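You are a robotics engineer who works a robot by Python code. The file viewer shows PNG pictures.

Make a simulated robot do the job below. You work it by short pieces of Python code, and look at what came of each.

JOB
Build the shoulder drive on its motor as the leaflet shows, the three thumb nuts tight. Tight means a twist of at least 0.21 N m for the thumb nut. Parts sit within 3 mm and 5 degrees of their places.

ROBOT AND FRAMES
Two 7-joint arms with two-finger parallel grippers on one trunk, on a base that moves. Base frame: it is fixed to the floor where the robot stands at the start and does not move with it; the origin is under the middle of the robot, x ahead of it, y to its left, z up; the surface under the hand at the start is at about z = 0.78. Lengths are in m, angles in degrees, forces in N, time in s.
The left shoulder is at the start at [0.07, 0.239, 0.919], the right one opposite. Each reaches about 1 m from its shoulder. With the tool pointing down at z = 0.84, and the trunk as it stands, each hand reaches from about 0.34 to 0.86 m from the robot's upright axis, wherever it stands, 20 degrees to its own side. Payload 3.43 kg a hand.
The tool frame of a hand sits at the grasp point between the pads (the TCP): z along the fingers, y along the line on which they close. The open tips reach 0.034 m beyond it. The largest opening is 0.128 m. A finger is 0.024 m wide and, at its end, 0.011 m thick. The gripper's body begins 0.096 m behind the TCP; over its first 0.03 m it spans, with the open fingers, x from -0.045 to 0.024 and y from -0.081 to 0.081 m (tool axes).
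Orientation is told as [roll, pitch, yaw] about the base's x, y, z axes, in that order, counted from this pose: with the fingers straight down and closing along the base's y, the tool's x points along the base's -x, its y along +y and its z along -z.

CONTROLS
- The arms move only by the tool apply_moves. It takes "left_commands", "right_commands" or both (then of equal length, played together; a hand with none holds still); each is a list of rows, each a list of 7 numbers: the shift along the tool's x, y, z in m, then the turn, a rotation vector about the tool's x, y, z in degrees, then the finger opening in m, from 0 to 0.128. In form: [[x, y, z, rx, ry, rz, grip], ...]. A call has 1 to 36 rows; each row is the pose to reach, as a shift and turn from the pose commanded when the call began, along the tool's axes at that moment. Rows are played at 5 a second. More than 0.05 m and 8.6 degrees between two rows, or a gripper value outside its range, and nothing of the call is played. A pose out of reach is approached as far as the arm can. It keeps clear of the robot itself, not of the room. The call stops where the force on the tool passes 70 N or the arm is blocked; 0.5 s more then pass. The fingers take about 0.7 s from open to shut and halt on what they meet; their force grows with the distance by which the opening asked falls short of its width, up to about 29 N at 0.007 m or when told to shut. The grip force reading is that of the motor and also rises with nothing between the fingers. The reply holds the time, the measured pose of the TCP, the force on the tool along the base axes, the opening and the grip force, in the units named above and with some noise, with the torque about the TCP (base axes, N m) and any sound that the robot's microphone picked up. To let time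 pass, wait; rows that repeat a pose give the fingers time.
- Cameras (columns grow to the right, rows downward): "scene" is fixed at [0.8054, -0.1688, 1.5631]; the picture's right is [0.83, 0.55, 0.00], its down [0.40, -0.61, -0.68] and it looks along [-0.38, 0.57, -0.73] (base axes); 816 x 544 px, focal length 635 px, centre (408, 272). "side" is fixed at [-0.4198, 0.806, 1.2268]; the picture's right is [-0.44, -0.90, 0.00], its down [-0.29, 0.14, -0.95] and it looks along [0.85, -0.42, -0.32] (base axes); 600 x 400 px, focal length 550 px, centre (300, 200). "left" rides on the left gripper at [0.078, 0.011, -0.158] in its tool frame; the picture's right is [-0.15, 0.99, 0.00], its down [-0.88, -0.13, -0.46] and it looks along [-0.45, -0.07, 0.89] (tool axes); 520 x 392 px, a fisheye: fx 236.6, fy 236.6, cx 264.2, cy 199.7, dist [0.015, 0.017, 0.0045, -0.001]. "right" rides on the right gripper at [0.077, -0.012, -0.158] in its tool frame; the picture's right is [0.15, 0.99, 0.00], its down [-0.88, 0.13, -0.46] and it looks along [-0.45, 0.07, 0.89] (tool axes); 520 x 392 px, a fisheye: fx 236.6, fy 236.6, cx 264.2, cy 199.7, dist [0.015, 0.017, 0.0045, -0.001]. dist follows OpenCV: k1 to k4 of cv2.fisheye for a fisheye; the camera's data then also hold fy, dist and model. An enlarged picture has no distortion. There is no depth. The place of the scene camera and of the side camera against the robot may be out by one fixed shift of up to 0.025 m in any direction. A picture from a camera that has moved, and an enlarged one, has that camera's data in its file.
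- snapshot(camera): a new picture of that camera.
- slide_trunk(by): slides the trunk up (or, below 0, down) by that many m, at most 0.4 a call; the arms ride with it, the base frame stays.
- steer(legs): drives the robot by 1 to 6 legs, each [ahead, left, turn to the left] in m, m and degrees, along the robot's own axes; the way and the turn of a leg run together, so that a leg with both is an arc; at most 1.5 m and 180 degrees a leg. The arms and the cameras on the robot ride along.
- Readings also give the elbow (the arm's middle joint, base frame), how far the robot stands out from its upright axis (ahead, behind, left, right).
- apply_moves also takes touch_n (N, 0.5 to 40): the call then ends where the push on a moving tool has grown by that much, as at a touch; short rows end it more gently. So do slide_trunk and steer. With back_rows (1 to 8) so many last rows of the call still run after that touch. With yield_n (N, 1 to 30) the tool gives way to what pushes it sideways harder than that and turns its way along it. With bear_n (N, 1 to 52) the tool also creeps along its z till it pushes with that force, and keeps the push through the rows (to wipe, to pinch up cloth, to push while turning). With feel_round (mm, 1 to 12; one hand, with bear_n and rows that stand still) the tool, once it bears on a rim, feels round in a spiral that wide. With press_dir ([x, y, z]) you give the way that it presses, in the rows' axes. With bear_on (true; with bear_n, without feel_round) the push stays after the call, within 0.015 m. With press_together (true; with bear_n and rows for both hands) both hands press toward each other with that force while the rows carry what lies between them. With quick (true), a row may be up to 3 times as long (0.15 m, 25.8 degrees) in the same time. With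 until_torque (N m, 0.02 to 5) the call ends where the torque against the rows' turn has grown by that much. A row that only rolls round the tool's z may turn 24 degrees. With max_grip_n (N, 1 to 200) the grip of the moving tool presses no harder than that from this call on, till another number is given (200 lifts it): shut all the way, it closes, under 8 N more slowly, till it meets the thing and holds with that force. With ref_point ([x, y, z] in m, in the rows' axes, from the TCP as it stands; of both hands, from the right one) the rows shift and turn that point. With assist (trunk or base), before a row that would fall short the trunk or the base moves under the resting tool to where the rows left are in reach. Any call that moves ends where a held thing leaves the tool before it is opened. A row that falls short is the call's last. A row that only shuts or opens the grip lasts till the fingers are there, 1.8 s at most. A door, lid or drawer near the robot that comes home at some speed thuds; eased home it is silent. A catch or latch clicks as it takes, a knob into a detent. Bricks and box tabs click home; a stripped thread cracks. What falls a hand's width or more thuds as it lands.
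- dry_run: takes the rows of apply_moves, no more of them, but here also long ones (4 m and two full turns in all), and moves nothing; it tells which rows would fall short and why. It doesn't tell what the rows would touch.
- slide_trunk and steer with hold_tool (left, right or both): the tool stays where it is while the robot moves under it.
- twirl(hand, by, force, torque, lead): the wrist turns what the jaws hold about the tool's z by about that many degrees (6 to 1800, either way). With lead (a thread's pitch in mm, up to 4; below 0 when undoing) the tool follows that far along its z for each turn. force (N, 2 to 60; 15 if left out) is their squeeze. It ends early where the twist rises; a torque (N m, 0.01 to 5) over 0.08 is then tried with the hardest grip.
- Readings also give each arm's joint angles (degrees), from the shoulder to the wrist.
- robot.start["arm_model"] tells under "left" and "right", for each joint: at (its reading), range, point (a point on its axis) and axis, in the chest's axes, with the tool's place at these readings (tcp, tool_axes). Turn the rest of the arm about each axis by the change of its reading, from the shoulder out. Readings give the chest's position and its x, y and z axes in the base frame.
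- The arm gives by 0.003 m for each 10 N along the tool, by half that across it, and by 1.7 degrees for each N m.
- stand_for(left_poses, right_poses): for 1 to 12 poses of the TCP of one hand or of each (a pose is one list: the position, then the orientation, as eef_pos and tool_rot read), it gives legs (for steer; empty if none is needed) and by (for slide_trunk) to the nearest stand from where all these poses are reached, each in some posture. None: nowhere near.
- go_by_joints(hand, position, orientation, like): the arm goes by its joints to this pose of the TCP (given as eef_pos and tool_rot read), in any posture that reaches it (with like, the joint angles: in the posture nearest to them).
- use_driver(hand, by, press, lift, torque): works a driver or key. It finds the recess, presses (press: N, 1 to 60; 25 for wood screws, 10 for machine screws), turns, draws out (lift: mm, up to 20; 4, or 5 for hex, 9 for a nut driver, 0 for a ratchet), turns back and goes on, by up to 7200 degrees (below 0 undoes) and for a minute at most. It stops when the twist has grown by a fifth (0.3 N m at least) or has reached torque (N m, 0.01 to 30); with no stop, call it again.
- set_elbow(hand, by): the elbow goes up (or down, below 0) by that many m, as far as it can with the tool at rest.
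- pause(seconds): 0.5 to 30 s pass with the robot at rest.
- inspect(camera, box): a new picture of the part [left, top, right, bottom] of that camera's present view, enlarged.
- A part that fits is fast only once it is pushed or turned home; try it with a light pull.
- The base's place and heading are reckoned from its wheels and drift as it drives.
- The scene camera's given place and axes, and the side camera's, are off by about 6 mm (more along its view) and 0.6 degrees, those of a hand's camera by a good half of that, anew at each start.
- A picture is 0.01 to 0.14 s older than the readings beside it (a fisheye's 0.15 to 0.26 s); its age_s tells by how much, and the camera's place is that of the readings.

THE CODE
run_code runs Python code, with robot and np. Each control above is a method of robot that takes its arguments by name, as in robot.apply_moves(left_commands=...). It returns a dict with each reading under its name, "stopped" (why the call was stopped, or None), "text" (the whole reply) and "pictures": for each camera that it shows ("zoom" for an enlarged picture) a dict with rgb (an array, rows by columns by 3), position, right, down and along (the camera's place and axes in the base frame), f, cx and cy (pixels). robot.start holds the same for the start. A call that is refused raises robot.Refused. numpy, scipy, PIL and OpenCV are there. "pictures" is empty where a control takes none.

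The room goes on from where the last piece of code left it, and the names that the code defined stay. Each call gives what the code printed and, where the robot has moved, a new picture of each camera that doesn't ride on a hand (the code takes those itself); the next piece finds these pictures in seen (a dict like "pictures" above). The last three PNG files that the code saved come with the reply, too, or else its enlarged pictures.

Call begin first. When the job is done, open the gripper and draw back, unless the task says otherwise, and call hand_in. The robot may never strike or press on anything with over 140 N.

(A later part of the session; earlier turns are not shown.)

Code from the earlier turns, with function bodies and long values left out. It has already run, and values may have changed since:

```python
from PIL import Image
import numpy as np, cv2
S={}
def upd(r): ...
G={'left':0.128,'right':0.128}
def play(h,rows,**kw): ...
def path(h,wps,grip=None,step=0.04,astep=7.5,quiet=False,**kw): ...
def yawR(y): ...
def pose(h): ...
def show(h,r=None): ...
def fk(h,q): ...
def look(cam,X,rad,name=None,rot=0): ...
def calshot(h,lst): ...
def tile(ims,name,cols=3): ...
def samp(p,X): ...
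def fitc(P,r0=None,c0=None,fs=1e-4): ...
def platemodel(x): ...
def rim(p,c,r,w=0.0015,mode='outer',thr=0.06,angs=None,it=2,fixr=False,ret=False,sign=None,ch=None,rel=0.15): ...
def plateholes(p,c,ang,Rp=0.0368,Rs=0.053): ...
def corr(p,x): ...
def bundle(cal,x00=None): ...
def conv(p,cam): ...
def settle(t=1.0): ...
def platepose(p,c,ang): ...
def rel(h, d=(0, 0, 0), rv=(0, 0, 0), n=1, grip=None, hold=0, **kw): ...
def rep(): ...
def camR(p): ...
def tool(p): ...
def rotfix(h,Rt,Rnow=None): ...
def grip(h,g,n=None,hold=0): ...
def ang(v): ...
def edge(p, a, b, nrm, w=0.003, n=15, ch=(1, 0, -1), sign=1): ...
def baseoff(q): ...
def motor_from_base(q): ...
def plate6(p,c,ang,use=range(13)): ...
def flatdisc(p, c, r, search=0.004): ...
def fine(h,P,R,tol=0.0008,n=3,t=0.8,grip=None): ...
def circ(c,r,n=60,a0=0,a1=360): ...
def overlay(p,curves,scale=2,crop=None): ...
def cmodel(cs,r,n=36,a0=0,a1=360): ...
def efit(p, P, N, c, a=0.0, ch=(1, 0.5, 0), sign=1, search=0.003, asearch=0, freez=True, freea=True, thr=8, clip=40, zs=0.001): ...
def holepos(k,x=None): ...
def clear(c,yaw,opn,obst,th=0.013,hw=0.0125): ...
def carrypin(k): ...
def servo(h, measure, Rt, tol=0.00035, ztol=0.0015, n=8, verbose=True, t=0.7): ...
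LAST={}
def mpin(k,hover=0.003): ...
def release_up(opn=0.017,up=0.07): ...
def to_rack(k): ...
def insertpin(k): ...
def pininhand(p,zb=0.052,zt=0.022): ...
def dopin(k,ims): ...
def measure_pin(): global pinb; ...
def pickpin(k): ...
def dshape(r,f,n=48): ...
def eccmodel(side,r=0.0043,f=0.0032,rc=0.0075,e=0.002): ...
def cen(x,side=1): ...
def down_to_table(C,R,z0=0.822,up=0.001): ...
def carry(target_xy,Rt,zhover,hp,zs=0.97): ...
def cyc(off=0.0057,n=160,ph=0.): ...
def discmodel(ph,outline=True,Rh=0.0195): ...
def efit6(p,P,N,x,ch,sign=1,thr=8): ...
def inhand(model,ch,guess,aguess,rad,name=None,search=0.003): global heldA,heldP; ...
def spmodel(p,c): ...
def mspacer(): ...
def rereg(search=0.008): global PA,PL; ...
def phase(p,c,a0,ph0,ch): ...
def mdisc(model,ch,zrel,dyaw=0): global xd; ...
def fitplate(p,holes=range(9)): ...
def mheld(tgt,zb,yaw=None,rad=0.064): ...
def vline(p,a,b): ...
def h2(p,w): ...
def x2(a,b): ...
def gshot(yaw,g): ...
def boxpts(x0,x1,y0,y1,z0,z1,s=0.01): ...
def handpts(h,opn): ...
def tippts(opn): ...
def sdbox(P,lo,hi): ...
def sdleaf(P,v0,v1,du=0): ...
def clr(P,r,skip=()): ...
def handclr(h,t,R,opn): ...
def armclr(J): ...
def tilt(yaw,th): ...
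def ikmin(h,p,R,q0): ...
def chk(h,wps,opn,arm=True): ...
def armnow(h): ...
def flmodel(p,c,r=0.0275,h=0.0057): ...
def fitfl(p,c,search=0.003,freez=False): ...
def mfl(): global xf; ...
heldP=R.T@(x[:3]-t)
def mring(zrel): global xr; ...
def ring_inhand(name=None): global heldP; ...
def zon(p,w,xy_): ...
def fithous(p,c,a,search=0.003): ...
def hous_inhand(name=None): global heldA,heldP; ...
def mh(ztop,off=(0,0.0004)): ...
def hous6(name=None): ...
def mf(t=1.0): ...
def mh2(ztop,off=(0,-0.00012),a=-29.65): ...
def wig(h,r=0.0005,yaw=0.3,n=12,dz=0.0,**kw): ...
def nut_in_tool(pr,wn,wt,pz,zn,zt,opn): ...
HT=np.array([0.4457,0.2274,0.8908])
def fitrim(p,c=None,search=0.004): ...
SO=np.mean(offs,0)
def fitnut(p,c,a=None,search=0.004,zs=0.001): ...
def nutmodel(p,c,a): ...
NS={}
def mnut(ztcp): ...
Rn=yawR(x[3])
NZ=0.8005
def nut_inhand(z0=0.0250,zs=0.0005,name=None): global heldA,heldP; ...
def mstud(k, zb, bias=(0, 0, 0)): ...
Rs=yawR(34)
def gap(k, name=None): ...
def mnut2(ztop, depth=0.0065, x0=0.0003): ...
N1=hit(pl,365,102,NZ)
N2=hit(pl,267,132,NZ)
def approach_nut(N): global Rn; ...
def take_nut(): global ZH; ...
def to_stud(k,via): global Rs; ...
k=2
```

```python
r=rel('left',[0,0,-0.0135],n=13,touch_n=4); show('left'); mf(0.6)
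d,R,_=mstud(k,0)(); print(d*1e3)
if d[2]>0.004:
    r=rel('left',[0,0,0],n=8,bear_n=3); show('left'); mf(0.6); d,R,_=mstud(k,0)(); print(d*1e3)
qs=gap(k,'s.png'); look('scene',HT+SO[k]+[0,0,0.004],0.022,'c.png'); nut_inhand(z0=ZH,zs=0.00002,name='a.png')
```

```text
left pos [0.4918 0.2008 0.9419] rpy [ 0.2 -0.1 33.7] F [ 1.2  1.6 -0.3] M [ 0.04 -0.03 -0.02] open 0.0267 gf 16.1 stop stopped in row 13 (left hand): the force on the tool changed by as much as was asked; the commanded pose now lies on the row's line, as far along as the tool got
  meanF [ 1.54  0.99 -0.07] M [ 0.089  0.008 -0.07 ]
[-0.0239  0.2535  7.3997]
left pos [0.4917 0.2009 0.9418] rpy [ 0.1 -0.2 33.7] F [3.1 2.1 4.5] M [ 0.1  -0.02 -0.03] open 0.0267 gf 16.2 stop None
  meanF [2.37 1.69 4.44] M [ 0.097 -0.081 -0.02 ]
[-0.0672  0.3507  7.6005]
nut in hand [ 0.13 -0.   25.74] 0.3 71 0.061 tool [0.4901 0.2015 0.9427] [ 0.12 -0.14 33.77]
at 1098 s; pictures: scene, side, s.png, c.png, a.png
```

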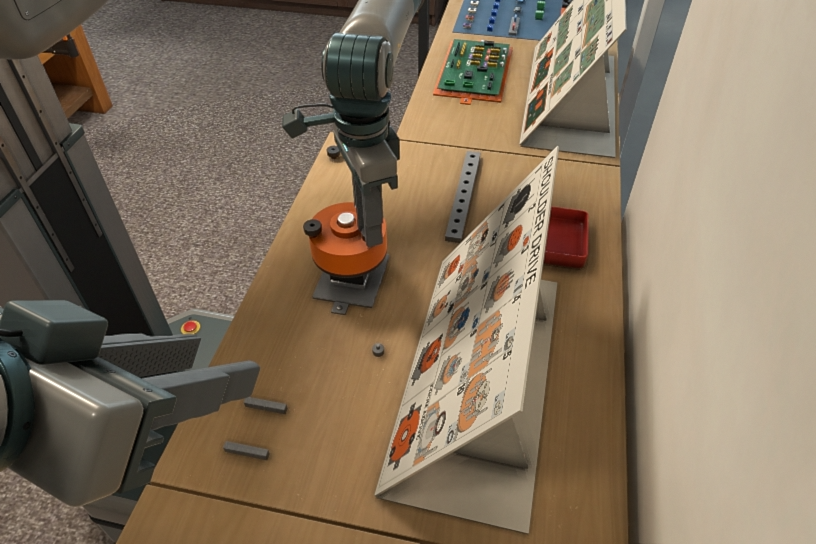

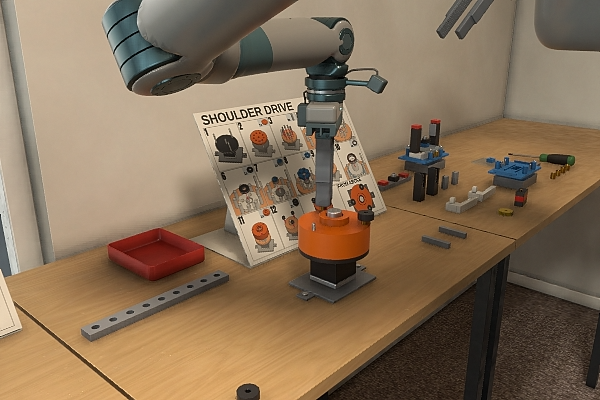

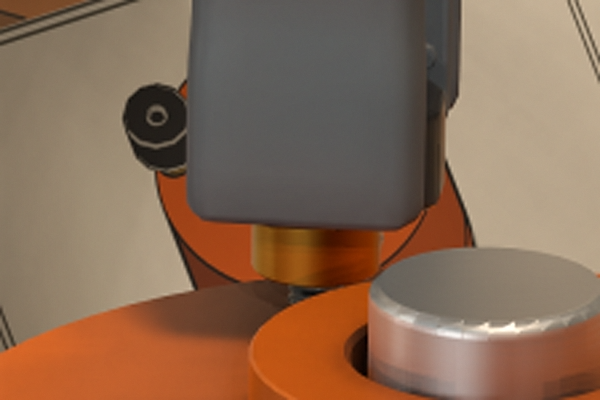

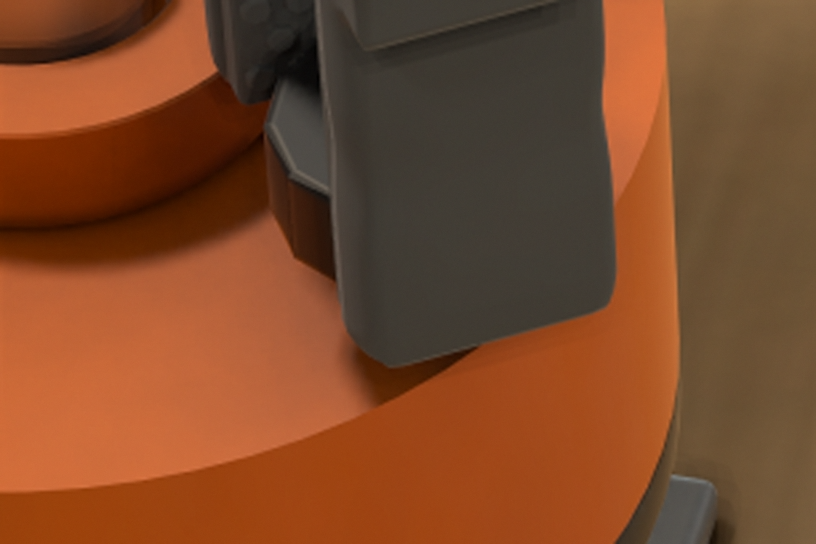

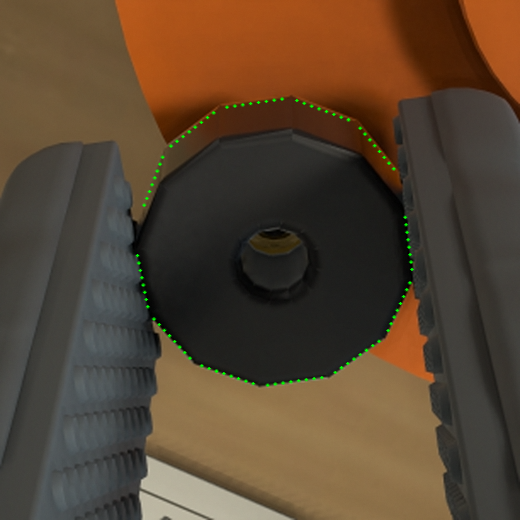

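```python
def start_thread(k):
    rows=[[0,0,0,0,0,7.5*(i+1),0.0] for i in range(12)]
    r=play('left',rows,bear_n=3,until_torque=0.12); show('left'); mf(0.6); gap(k,'b.png')
    assert not r['stopped']
    grip('left',0.036,200)
    rel('left',[0,0,0.0281-heldP[2]],n=2)
    rows=[[0,0,0,0,0,-15*(i+1),0.036] for i in range(6)]; play('left',rows); settle(0.7); show('left')
    print(servo('left',mnut2(0.0239,0.0062),yawR(34),tol=0.0005,ztol=0.0007,n=7)); show('left')
def tw(by,**kw):
    r=upd(robot.twirl(hand='left',by=by,lead=1.0,**kw)); print(r['text'][r['text'].find('fingers rolled'):]); G['left']=S['left_opening']; show('left'); print(S['left_joint angles']); return r
start_thread(k)
tw(360,force=15)
qs=gap(k,'s.png'); t,R=pose('left'); look('left',t+R@[0,0,0.03],0.03,'a.png');
```

```text
left pos [0.4909 0.2014 0.9422] rpy [  0.1   0.3 -56. ] F [2.1 3.7 2.8] M [ 0.08 -0.13  0.03] open 0.0267 gf 17.0 stop None
  meanF [1.62 3.62 2.6 ] M [ 0.1   -0.103 -0.01 ]
left pos [0.4907 0.2011 0.9424] rpy [  0.    0.5 -56. ] F [ 0.2 -0.4 -0.1] M [0.03 0.03 0.01] open 0.0357 gf 0.1 stop None
left pos [0.4893 0.1998 0.9423] rpy [ 0.3 -0.1 34. ] F [-0.1 -0.2  0.1] M [-0.01  0.01  0.01] open 0.0357 gf 0.0 stop None
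  err [0.97 1.   1.45] None [ 0.3  0.1 33.9]
  err [ 0.98  0.96 -0.7 ] None [ 0.3 -0.  34. ]
  err [-0.35 -0.57  0.05] None [ 0.3  0.  34. ]
  err [-0.13 -0.43  0.83] None [ 0.3  0.  34. ]
  err [ 0.23  0.03 -0.38] None [ 0.3  0.  34. ]
(True, array([ 0.0002,  0.    , -0.0004]))
left pos [0.4901 0.2005 0.9437] rpy [ 0.3 -0.1 34. ] F [-0.5 -0.2 -0.1] M [ 0.02 -0.04  0.  ] open 0.0357 gf 0.0 stop None
fingers rolled: 360.0
strokes: 3
left pos [0.4906 0.2002 0.9431] rpy [  -0.3    0.2 -146.2] F [-0.4  0.3 -0.6] M [ 0.04  0.02 -0.01] open 0.0418 gf 0.1 stop None
[70.8, 14.3, -98.8, 103.2, 68.4, -81.8, -54.0]
at 1128 s; pictures: scene, side, b.png, s.png, a.png
```

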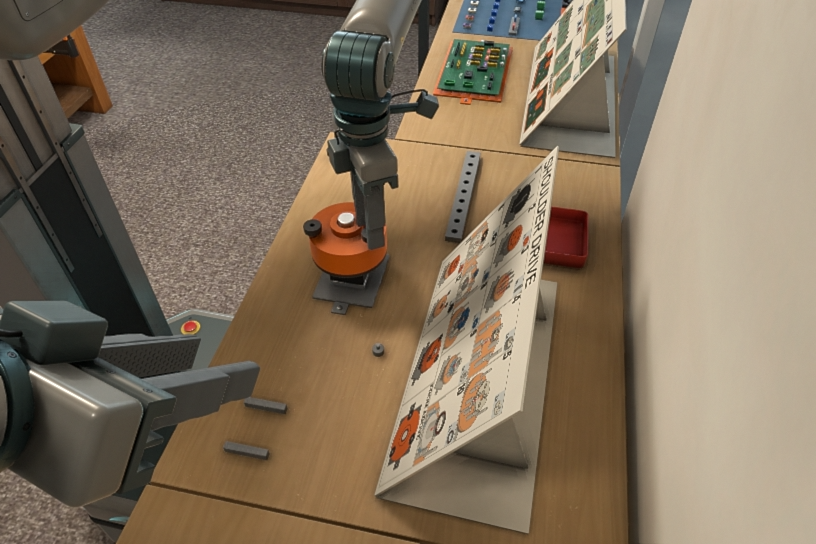

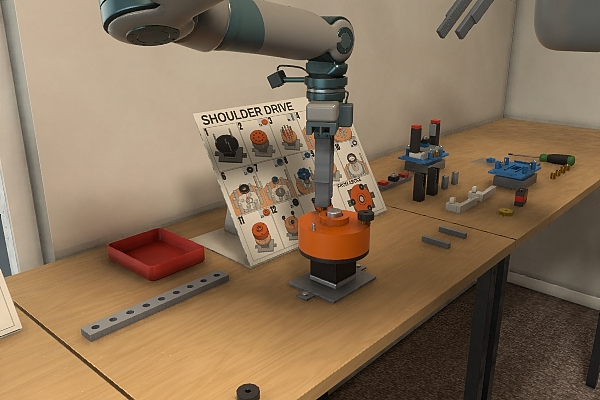

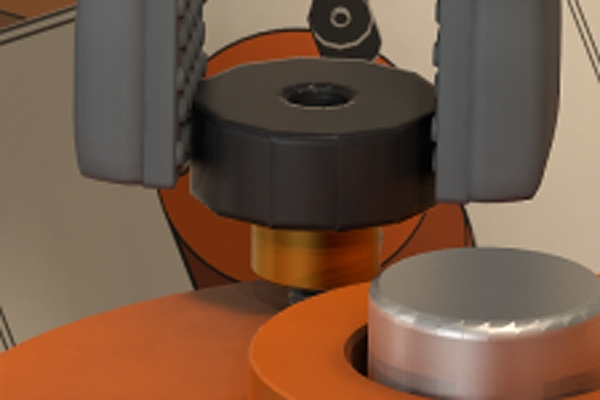

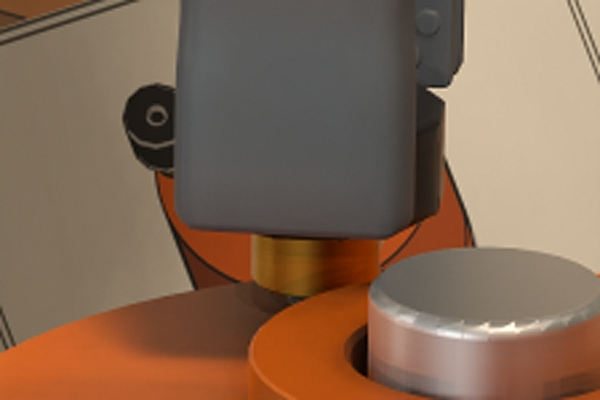

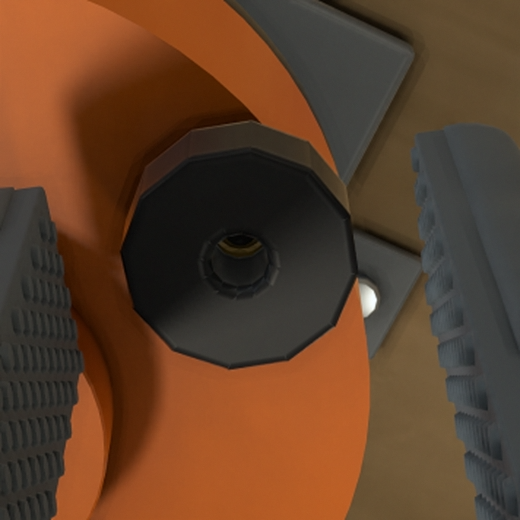

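```python
tw(1200,force=15)
qs=gap(k,'s.png'); t,R=pose('left'); look('left',t+R@[0,0,0.03],0.03,'a.png'); look('scene',HT+SO[k]+[0,0,0.004],0.022,'c.png');
```

```text
fingers rolled: 965.0
strokes: 8
stopped: it turns too hard, or the strokes slip, at about 0.16 N m
left pos [0.4909 0.2007 0.9419] rpy [ -0.3  -0.5 148.9] F [-0.3  0.4  0.3] M [-0.04  0.01  0.01] open 0.0412 gf 0.0 stop it turns too hard, or the strokes slip, at about 0.16 N m
[70.0, 14.4, -98.0, 102.9, 68.2, -82.6, -119.4]
at 1191 s; pictures: scene, side, s.png, a.png, c.png
```

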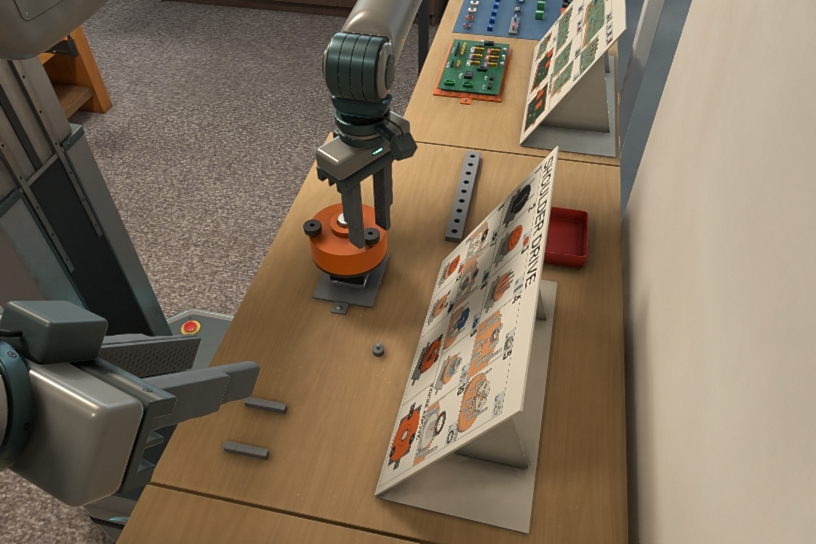

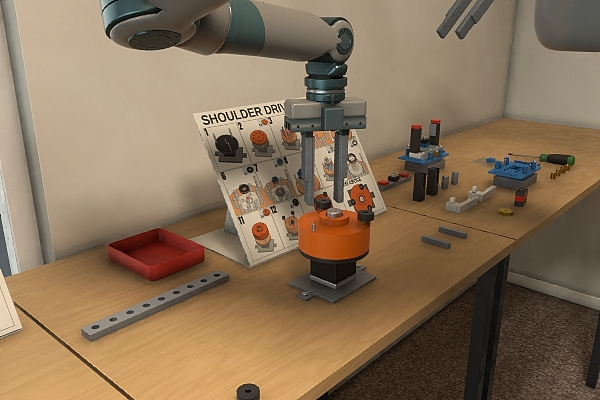

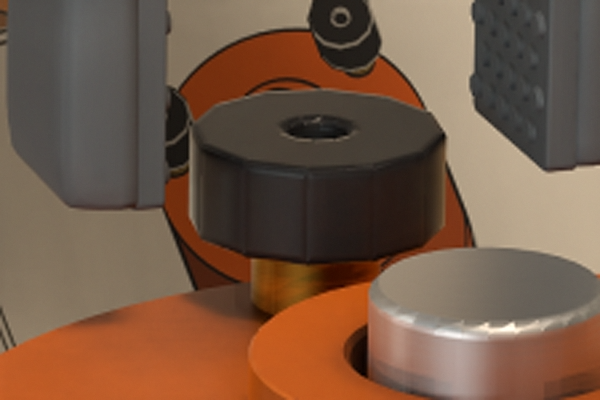

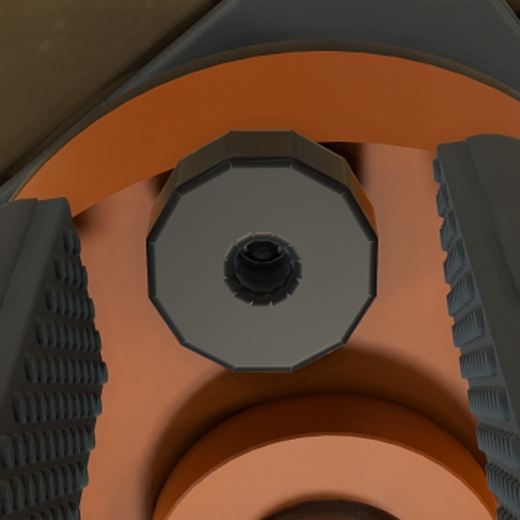

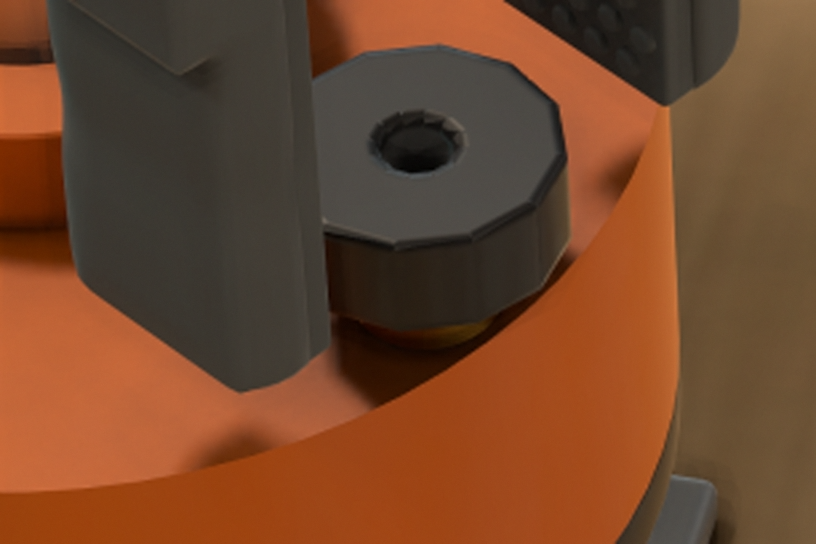

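```python
G['left']=0.042
rel('left',[0,0,0.05],n=3); t,R=pose('left')
path('left',[(t,yawR(-140)),(t+[0,0,0.01],yawR(-70)),([0.45,0.28,1.0],yawR(0))],astep=8); armnow('left')
wps=[([0.40,0.42,0.97],yawR(0)),([0.33,0.53,0.89],yawR(0))]; chk('left',wps,0.042)
path('left',wps); armnow('left')
approach_nut(N1)
```

```text
left pos [0.4481 0.2796 0.9991] rpy [ 0.  -0.3 -0.3] F [ 0.2 -0.2  0.2] M [-0.01 -0.06 -0.02] open 0.0412 gf 0.0 stop None
  joints [60.2, 25.8, -80.4, 121.1, 64.5, -99.9, 90.8] elbow [0.42  0.618 1.192] arm clear (np.float64(0.25962984243188875), 'motor') hand clear (np.float64(0.03973763860993618), 'motor')
[0.4  0.42 0.97] hand 0.029 motor arm 0.255 motor [ 54.  48. -82. 133.  60. -92.  83.] elbow [0.33 0.75 1.21] miss 0.0
[0.33 0.53 0.89] hand 0.1 motor arm 0.255 motor [ 42.  65. -88. 133.  47. -75.  74.] elbow [0.22 0.83 1.23] miss 0.0
left pos [0.3283 0.5318 0.8913] rpy [-0.1  0.2  0.3] F [ 0.2 -0.6 -0.9] M [ 0.   -0.02 -0.02] open 0.0412 gf 0.0 stop None
  joints [42.5, 65.0, -87.5, 133.6, 46.6, -75.6, 74.3] elbow [0.215 0.836 1.232] arm clear (np.float64(0.26946169737565334), 'motor') hand clear (np.float64(0.11518197822087128), 'table')
left pos [0.3186 0.5335 0.8836] rpy [-0.1  0.2  0.3] F [ 0.2 -0.1 -0.1] M [-0.04 -0.02  0.  ] open 0.0412 gf 0.1 stop None
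[ 0.3177  0.539   0.8014 -5.0282] 87 0.03666467425356961
left pos [0.3176 0.5383 0.8455] rpy [ 0.2 -0.2 -5.4] F [-0.6 -0.3  0.6] M [0.01 0.03 0.  ] open 0.0412 gf 0.0 stop None
  err [ 0.03 -1.04 -1.8 ] 0.61 [ 0.2 -0.2 -5.5]
  err [ 0.19 -0.36 -0.03] 0.03 [ 0.3 -0.1 -5. ]
(True, array([ 0.0002, -0.0004, -0.    ]))
  err [0.27 1.38 1.24] 0.11 [ 0.2 -0.1 -5.1]
  err [-0.16 -0.11  0.7 ] 0.02 [ 0.2 -0.  -5.1]
(True, array([-0.0002, -0.0001,  0.0007]))
left pos [0.3185 0.5385 0.8271] rpy [ 0.2  0.  -5. ] F [-0.1 -0.3 -1.4] M [ 0.04 -0.01  0.  ] open 0.0412 gf 0.1 stop None
[ 0.3175  0.5383  0.8003 -5.065 ] 85
at 1208 s; pictures: scene, side, a.png, s.png
```

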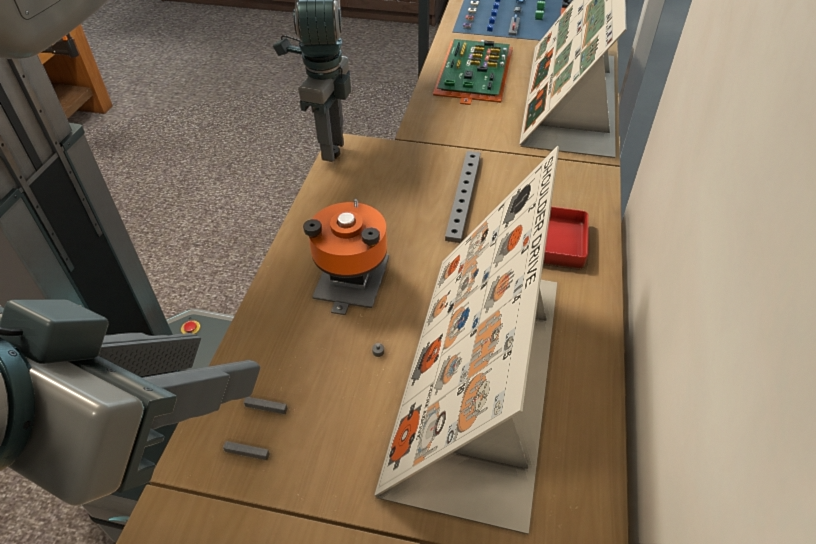

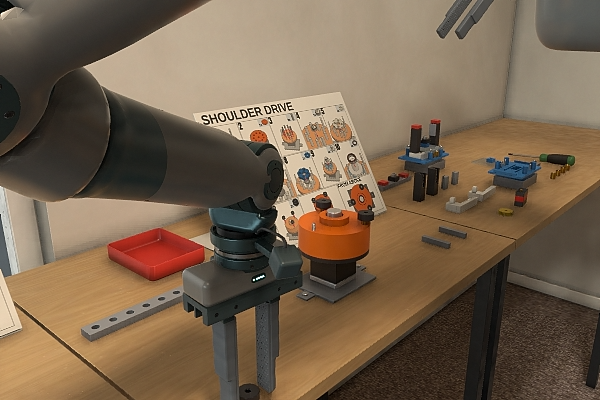

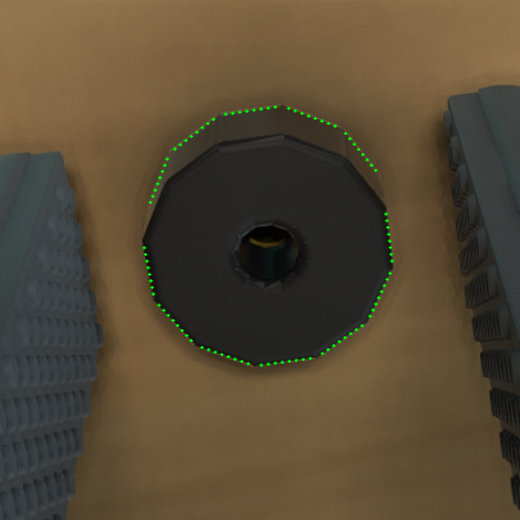

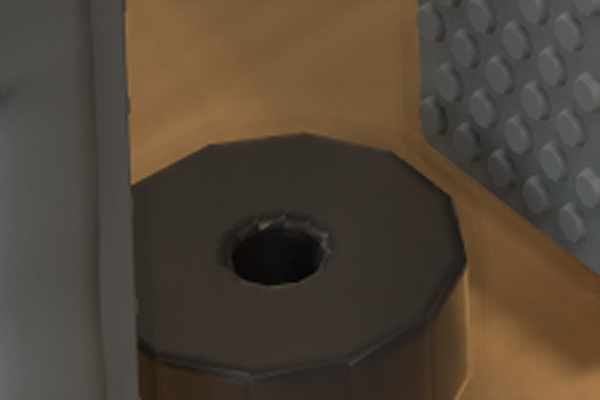

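```python
take_nut()
k=0
to_stud(k,[([0.33,0.53,0.89],Rn),([0.41,0.43,0.99],Rn)])
```

```text
depth guess 0.024974578878355413 0.024795618408431364
left pos [0.3186 0.5382 0.8272] rpy [ 0.2  0.1 -5.1] F [-0.1 -0.1  1.7] M [ 0.02 -0.02 -0.01] open 0.0272 gf 7.5 stop None
left pos [0.3184 0.5383 0.8272] rpy [ 0.1  0.1 -5.1] F [-0.2 -0.3  1.8] M [-0.03 -0.01  0.  ] open 0.0268 gf 17.3 stop None
nut in hand [-0.49  0.06 24.86] -0.4 90 0.037 tool [0.3182 0.5382 0.8468] [ 0.08  0.09 -5.09]
z0 0.02488509864339339 from fit 0.02676125208811555
nut in hand [-0.88  0.02 25.82] -1.8 73 0.076 tool [0.3182 0.5382 0.8468] [ 0.08  0.09 -5.09]
left pos [0.4451 0.2788 0.965 ] rpy [-0.5 -0.2 34. ] F [0.  0.1 0.4] M [ 0.   -0.02  0.01] open 0.0268 gf 16.6 stop None
  joints [56.7, 25.8, -81.7, 119.6, 59.8, -97.9, 123.4] elbow [0.408 0.617 1.172] arm clear (np.float64(0.2267979432134974), 'motor') hand clear (np.float64(0.005608567251774499), 'motor')
Traceback (most recent call last):
  File "code162", line 3, in <module>
    to_stud(k,[([0.33,0.53,0.89],Rn),([0.41,0.43,0.99],Rn)])
    ~~~~~~~^^^^^^^^^^^^^^^^^^^^^^^^^^^^^^^^^^^^^^^^^^^^^^^^^
  File "code157", line 5, in to_stud
    path('left',wps,step=0.03); settle(0.7); armnow('left'); assert np.linalg.norm(pose('left')[0]-wps[-1][0])<0.005
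                                                                    ^^^^^^^^^^^^^^^^^^^^^^^^^^^^^^^^^^^^^^^^^^^^^^^^
AssertionError
at 1217 s; pictures: scene, side, a.png
```

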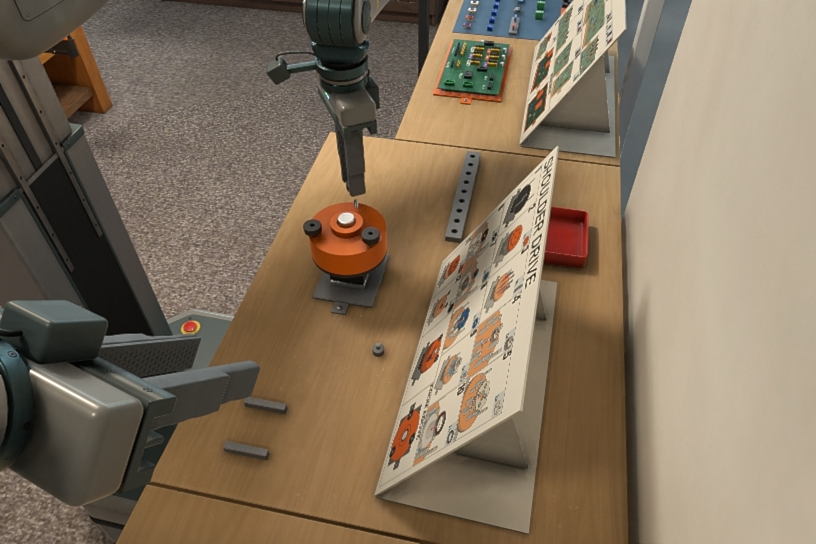

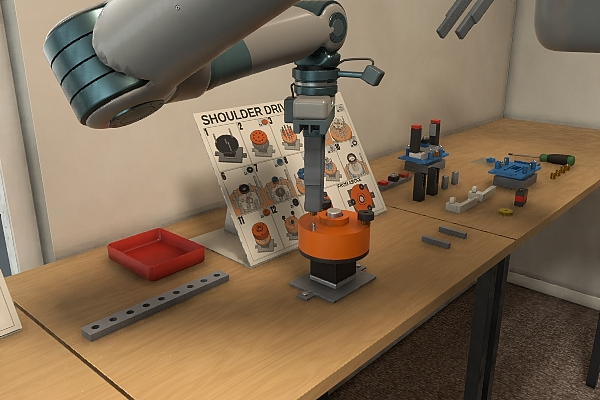

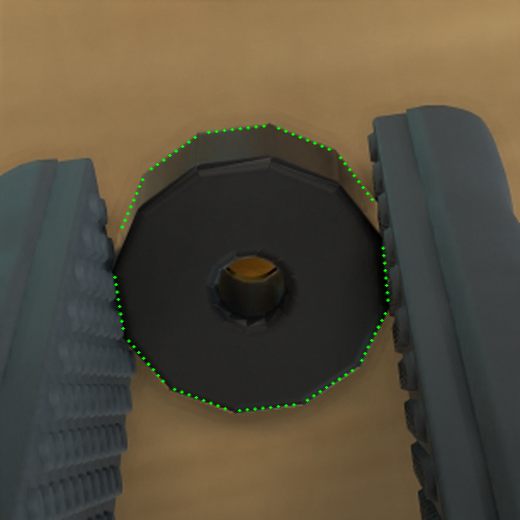

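```python
nut_inhand(z0=ZH,zs=0.00002)
print(servo('left',mstud(k,0.004),Rs,tol=0.0004,ztol=0.0012,n=8)); show('left'); print(LAST['c'],LAST['n'])
Image.fromarray(overlay(LAST['p'],[LAST['X']],1)).save('a.png')
look('side',HT+SO[k]+[0,0,0.004],0.018,'s.png'); look('scene',HT+SO[k]+[0,0,0.004],0.022,'c.png');
```

```text
nut in hand [-1.03 -0.04 25.82] -0.3 77 0.048 tool [0.4438 0.2793 0.9646] [-0.51 -0.26 33.92]
  err [ -0.81  -0.42 -11.26] None [-0.5 -0.3 33.9]
  err [ 0.89 -0.01  0.65] None [-0.2  0.1 34. ]
  err [-0.04 -0.13  1.56] None [-0.3  0.2 33.9]
  err [-0.73 -1.17  0.22] None [-0.2  0.2 33.9]
  err [0.57 0.02 0.84] None [-0.3  0.2 34. ]
  err [-0.34 -0.22  0.59] None [ 0.3  0.  34. ]
  err [-0.15 -0.02  0.4 ] None [ 0.3  0.  34. ]
(True, array([-0.0002, -0.    ,  0.0004]))
left pos [0.4458 0.2768 0.9538] rpy [ 0.3  0.  34. ] F [-0.1  1.  -0.4] M [ 0.   -0.02 -0.01] open 0.0268 gf 16.4 stop None
[0.4447 0.2267 0.8916] 110
at 1224 s; pictures: scene, side, a.png, s.png, c.png
```

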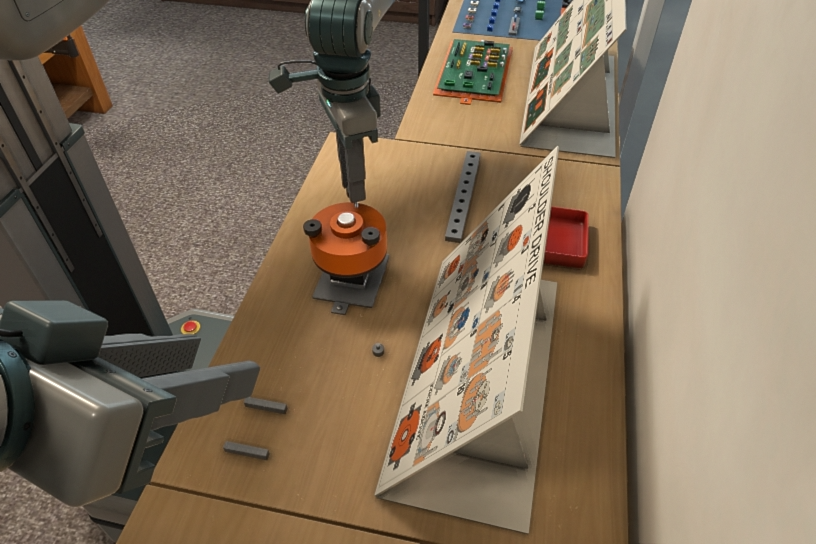

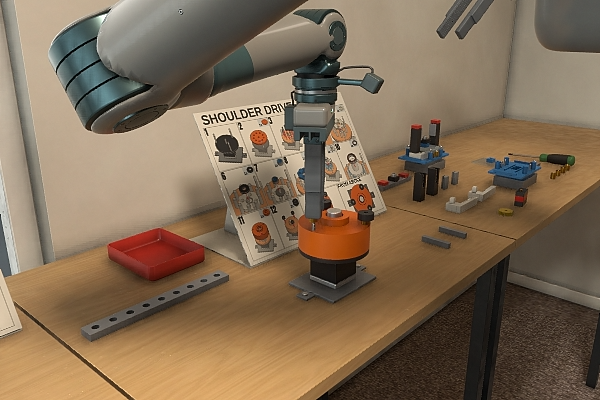

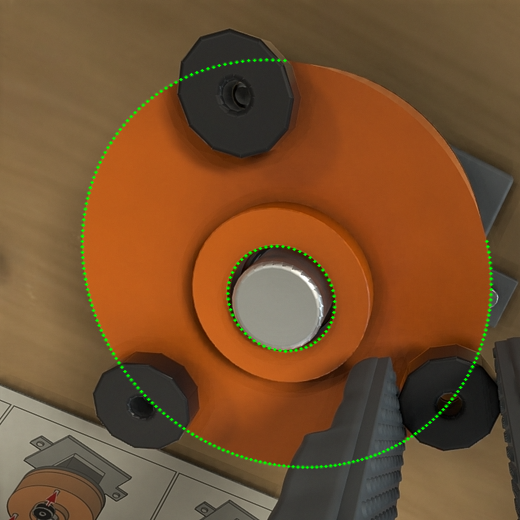

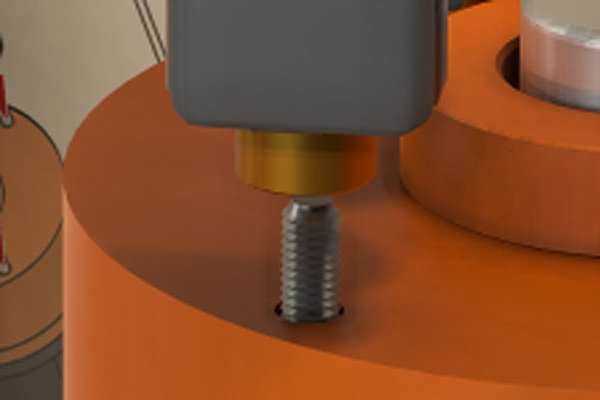

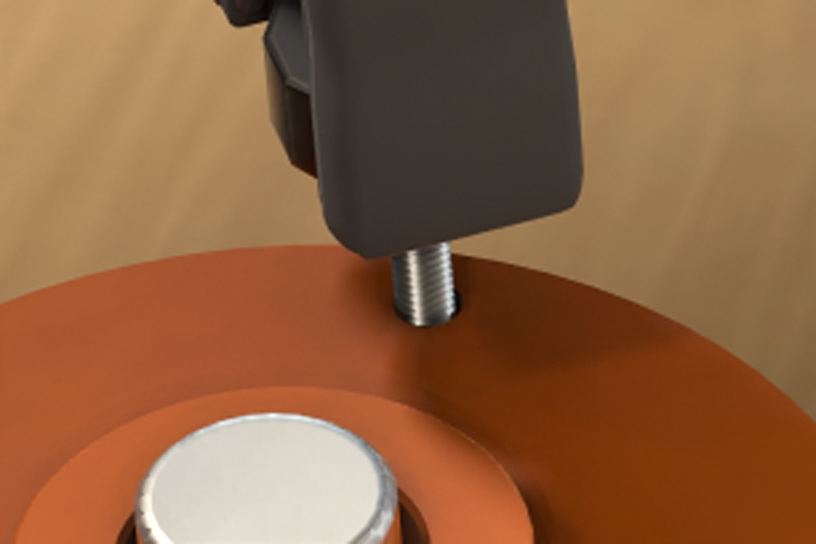

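```python
print(servo('left',mstud(k,0.0035,bias=(-0.00042,0,0)),Rs,tol=0.0003,ztol=0.0014,n=7)); show('left')
look('side',HT+SO[k]+[0,0,0.004],0.018,'s.png');
```

```text
err [-0.5  -0.3  -0.17] None [ 0.3  0.  34. ]
  err [ 0.48  0.1  -0.23] None [ 0.3  0.  33.8]
  err [-0.43  0.07 -0.55] None [ 0.4  0.1 33.9]
  err [-0.32  0.07 -0.53] None [ 0.4  0.1 33.9]
  err [-0.33  0.05 -0.57] None [ 0.4  0.1 33.9]
  err [ 1.05  0.46 -0.77] None [ 0.4  0.  34. ]
  err [-0.31 -0.43 -0.95] None [ 0.3  0.1 33.9]
(False, array([-0.0003, -0.0004, -0.001 ]))
left pos [0.4448 0.2781 0.9545] rpy [ 0.3  0.  34. ] F [ 0.3 -0.2  0.6] M [ 0.02 -0.04  0.  ] open 0.0268 gf 16.6 stop None
at 1231 s; pictures: scene, side, s.png
```

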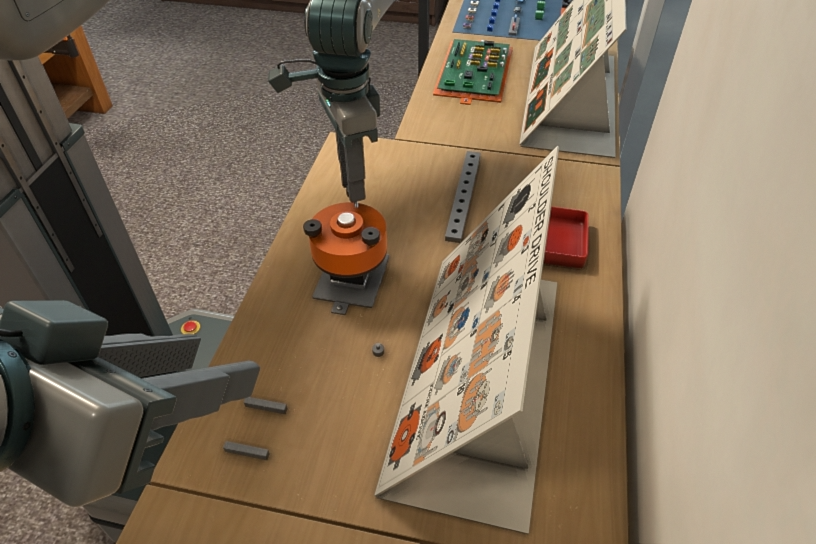

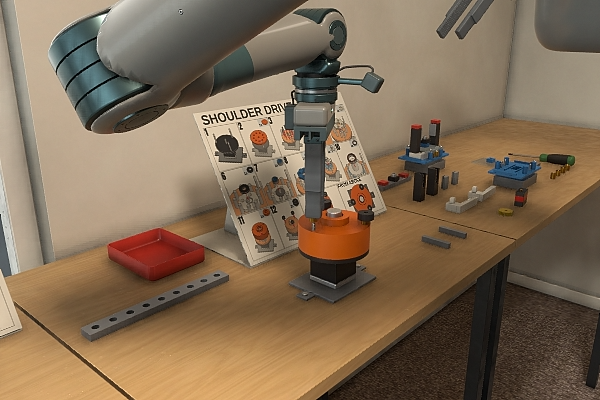

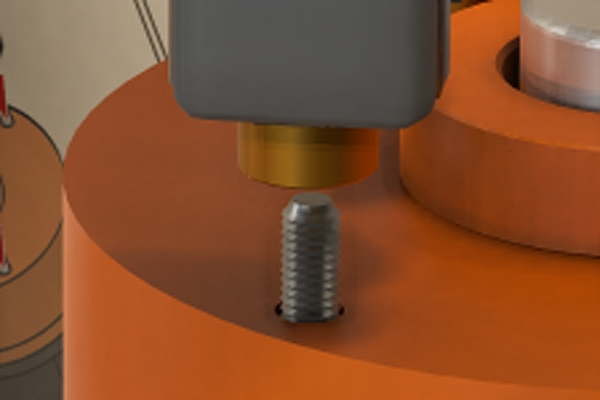

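```python
r=rel('left',[-0.0002,-0.0002,-0.0135],n=13,touch_n=4,yield_n=2); show('left'); mf(0.6)
d,R,_=mstud(k,0)(); print(d*1e3)
if d[2]>0.004:
    r=rel('left',[0,0,0],n=8,bear_n=3); show('left'); mf(0.6); d,R,_=mstud(k,0)(); print(d*1e3)
qs=gap(k,'s.png'); nut_inhand(z0=ZH,zs=0.00002,name='a.png')
```

```text
left pos [0.4443 0.2779 0.9436] rpy [ 0.2 -0.1 34. ] F [ 0.1 -0.5  3.3] M [ 0.03 -0.01 -0.03] open 0.0268 gf 16.4 stop None
  meanF [ 0.4  -0.88  3.75] M [-0.002 -0.032  0.   ]
[0.1888 0.3157 7.0937]
left pos [0.4443 0.2779 0.9436] rpy [ 0.2 -0.1 34. ] F [ 0.6 -0.1  4.8] M [-0.04 -0.03  0.01] open 0.0268 gf 16.2 stop None
  meanF [ 0.72 -0.46  4.69] M [-0.037 -0.039  0.01 ]
[0.2173 0.3151 7.1117]
nut in hand [-0.9   0.04 25.82] -0.6 87 0.039 tool [0.4454 0.2771 0.9437] [ 0.19 -0.07 33.98]
at 1237 s; pictures: scene, side, s.png, a.png
```

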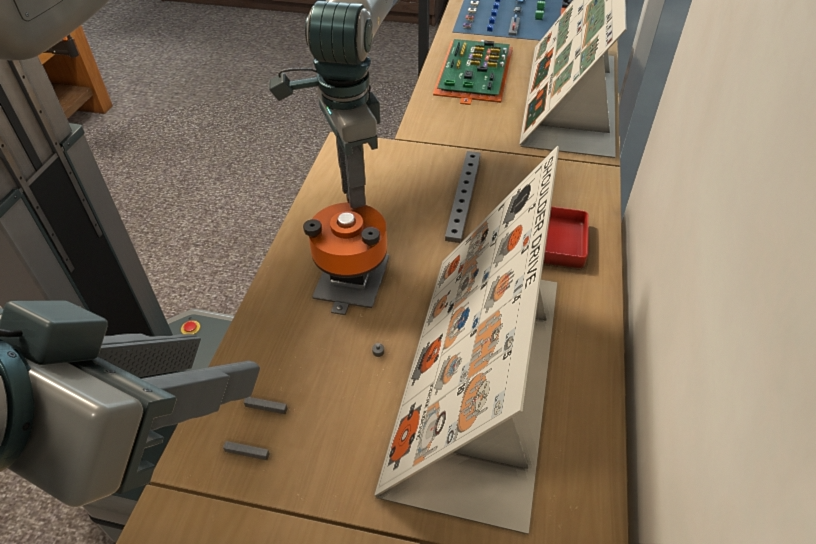

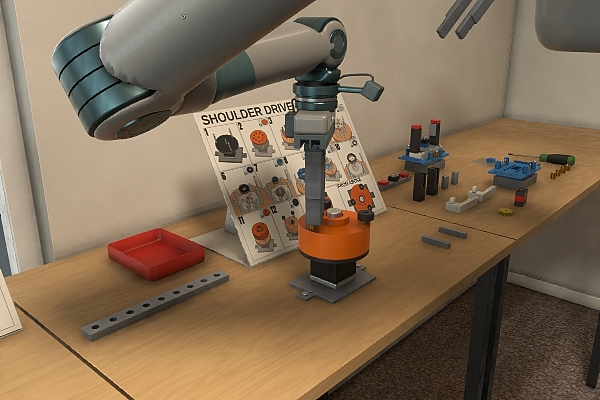

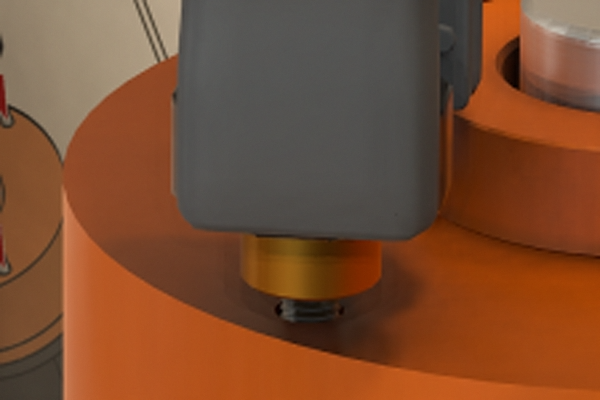

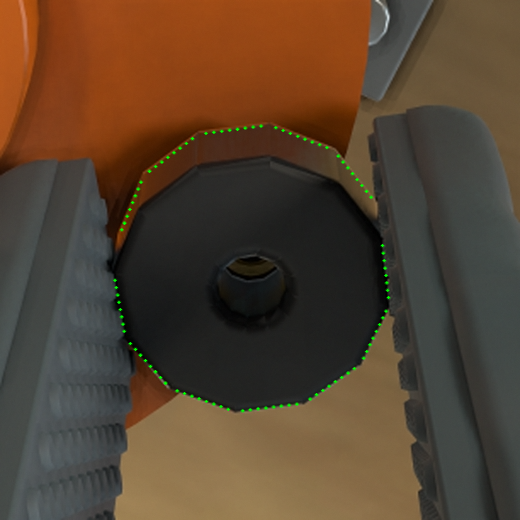

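```python
rows=[[0,0,0,0,0,7.5*(i+1),0.0] for i in range(12)]
r=play('left',rows,bear_n=3,until_torque=0.12,ref_point=[-0.0009,0,0.03]); show('left'); mf(0.6); gap(k,'b.png')
assert not r['stopped']
grip('left',0.036,200)
rel('left',[0,0,0.0281-heldP[2]-0.0005],n=2)
rows=[[0,0,0,0,0,-15*(i+1),0.036] for i in range(6)]; play('left',rows); settle(0.7); show('left')
print(servo('left',mnut2(0.0239,0.0062),yawR(34),tol=0.0005,ztol=0.0007,n=8)); show('left')
tw(360,force=15)
qs=gap(k,'s.png'); t,R=pose('left'); look('left',t+R@[0,0,0.03],0.03,'a.png');
```

```text
left pos [0.4443 0.2797 0.9421] rpy [  0.3   0.3 -56.1] F [2.5 3.2 3.2] M [ 0.21 -0.06  0.05] open 0.0268 gf 16.7 stop None
  meanF [2.97 3.26 3.32] M [ 0.084 -0.033  0.   ]
left pos [0.4439 0.2794 0.9423] rpy [  0.2   0.3 -56.4] F [-0.1 -0.6 -0.8] M [-0.02  0.01  0.01] open 0.0357 gf 0.1 stop None
left pos [0.4434 0.2785 0.9444] rpy [-0.1  0.  34.2] F [-0.5  0.7 -0.3] M [ 0.01  0.03 -0.02] open 0.0357 gf 0.0 stop None
  err [ 1.43 -0.36 -0.77] None [-0.   0.1 34.3]
  err [0.27 0.45 0.12] None [-0.   0.1 34.3]
  err [-0.18 -0.52 -0.09] None [-0.1  0.  34.2]
  err [-0.18 -0.57 -0.09] None [-0.1  0.  34.2]
  err [-0.16 -0.55 -0.07] None [-0.1  0.  34.2]
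  err [-0.3   0.59 -0.24] None [-0.1  0.1 34.2]
  err [ 0.07 -0.16  0.48] None [-0.   0.1 34.2]
(True, array([ 0.0001, -0.0002,  0.0005]))
left pos [0.445  0.2782 0.9436] rpy [-0.1  0.  34.2] F [-0.  -0.6  0.4] M [-0.06 -0.01  0.01] open 0.0357 gf 0.1 stop None
fingers rolled: 360.0
strokes: 3
left pos [0.446  0.2787 0.942 ] rpy [   0.     0.5 -145.9] F [-0.2  0.5 -0.9] M [-0.   -0.03  0.  ] open 0.042 gf 0.1 stop None
[70.7, 25.0, -102.1, 117.3, 64.3, -81.0, -49.2]
at 1270 s; pictures: scene, side, b.png, s.png, a.png
```

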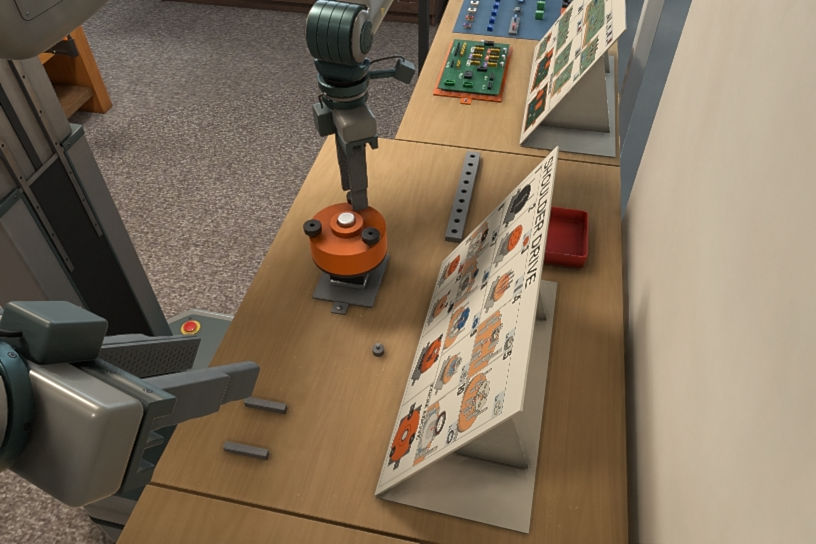

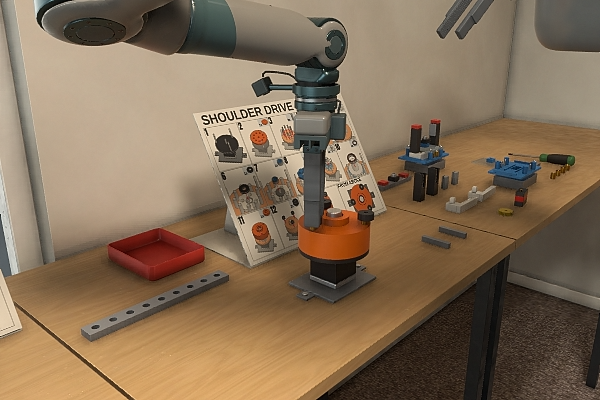

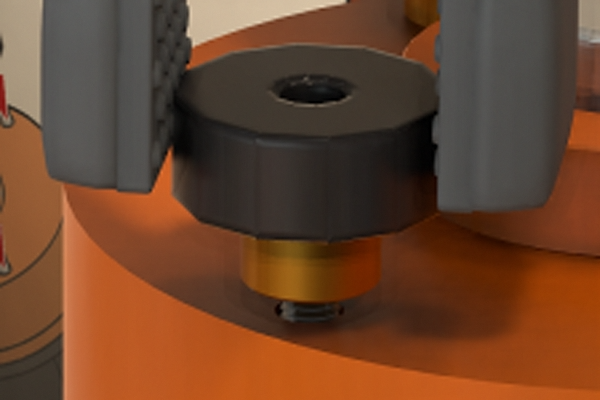

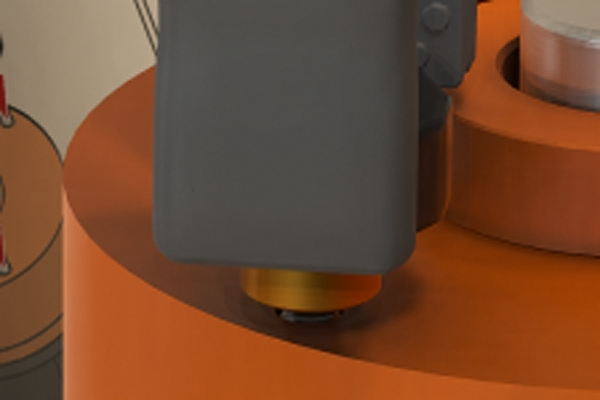

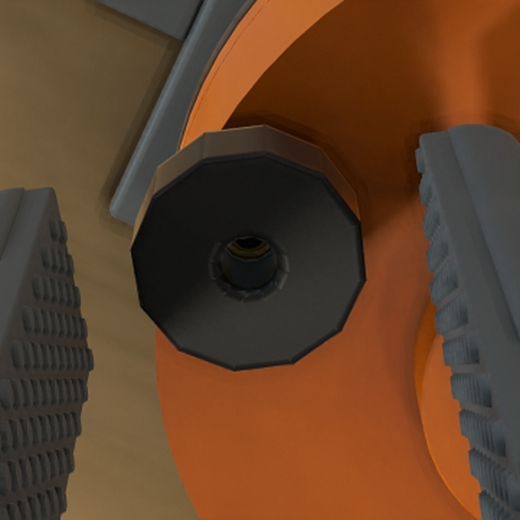

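```python
tw(1200,force=15)
qs=gap(k,'s.png'); t,R=pose('left'); look('left',t+R@[0,0,0.03],0.03,'a.png');
```

```text
fingers rolled: 1029.0
strokes: 9
stopped: it turns too hard, or the strokes slip, at about 0.27 N m
left pos [0.4458 0.2785 0.9413] rpy [  0.2   0.3 170. ] F [-0.  -0.9 -0.6] M [-0.02  0.02 -0.02] open 0.0419 gf 0.1 stop it turns too hard, or the strokes slip, at about 0.27 N m
[69.1, 25.4, -100.2, 117.1, 63.8, -82.1, -94.5]
at 1343 s; pictures: scene, side, s.png, a.png
```

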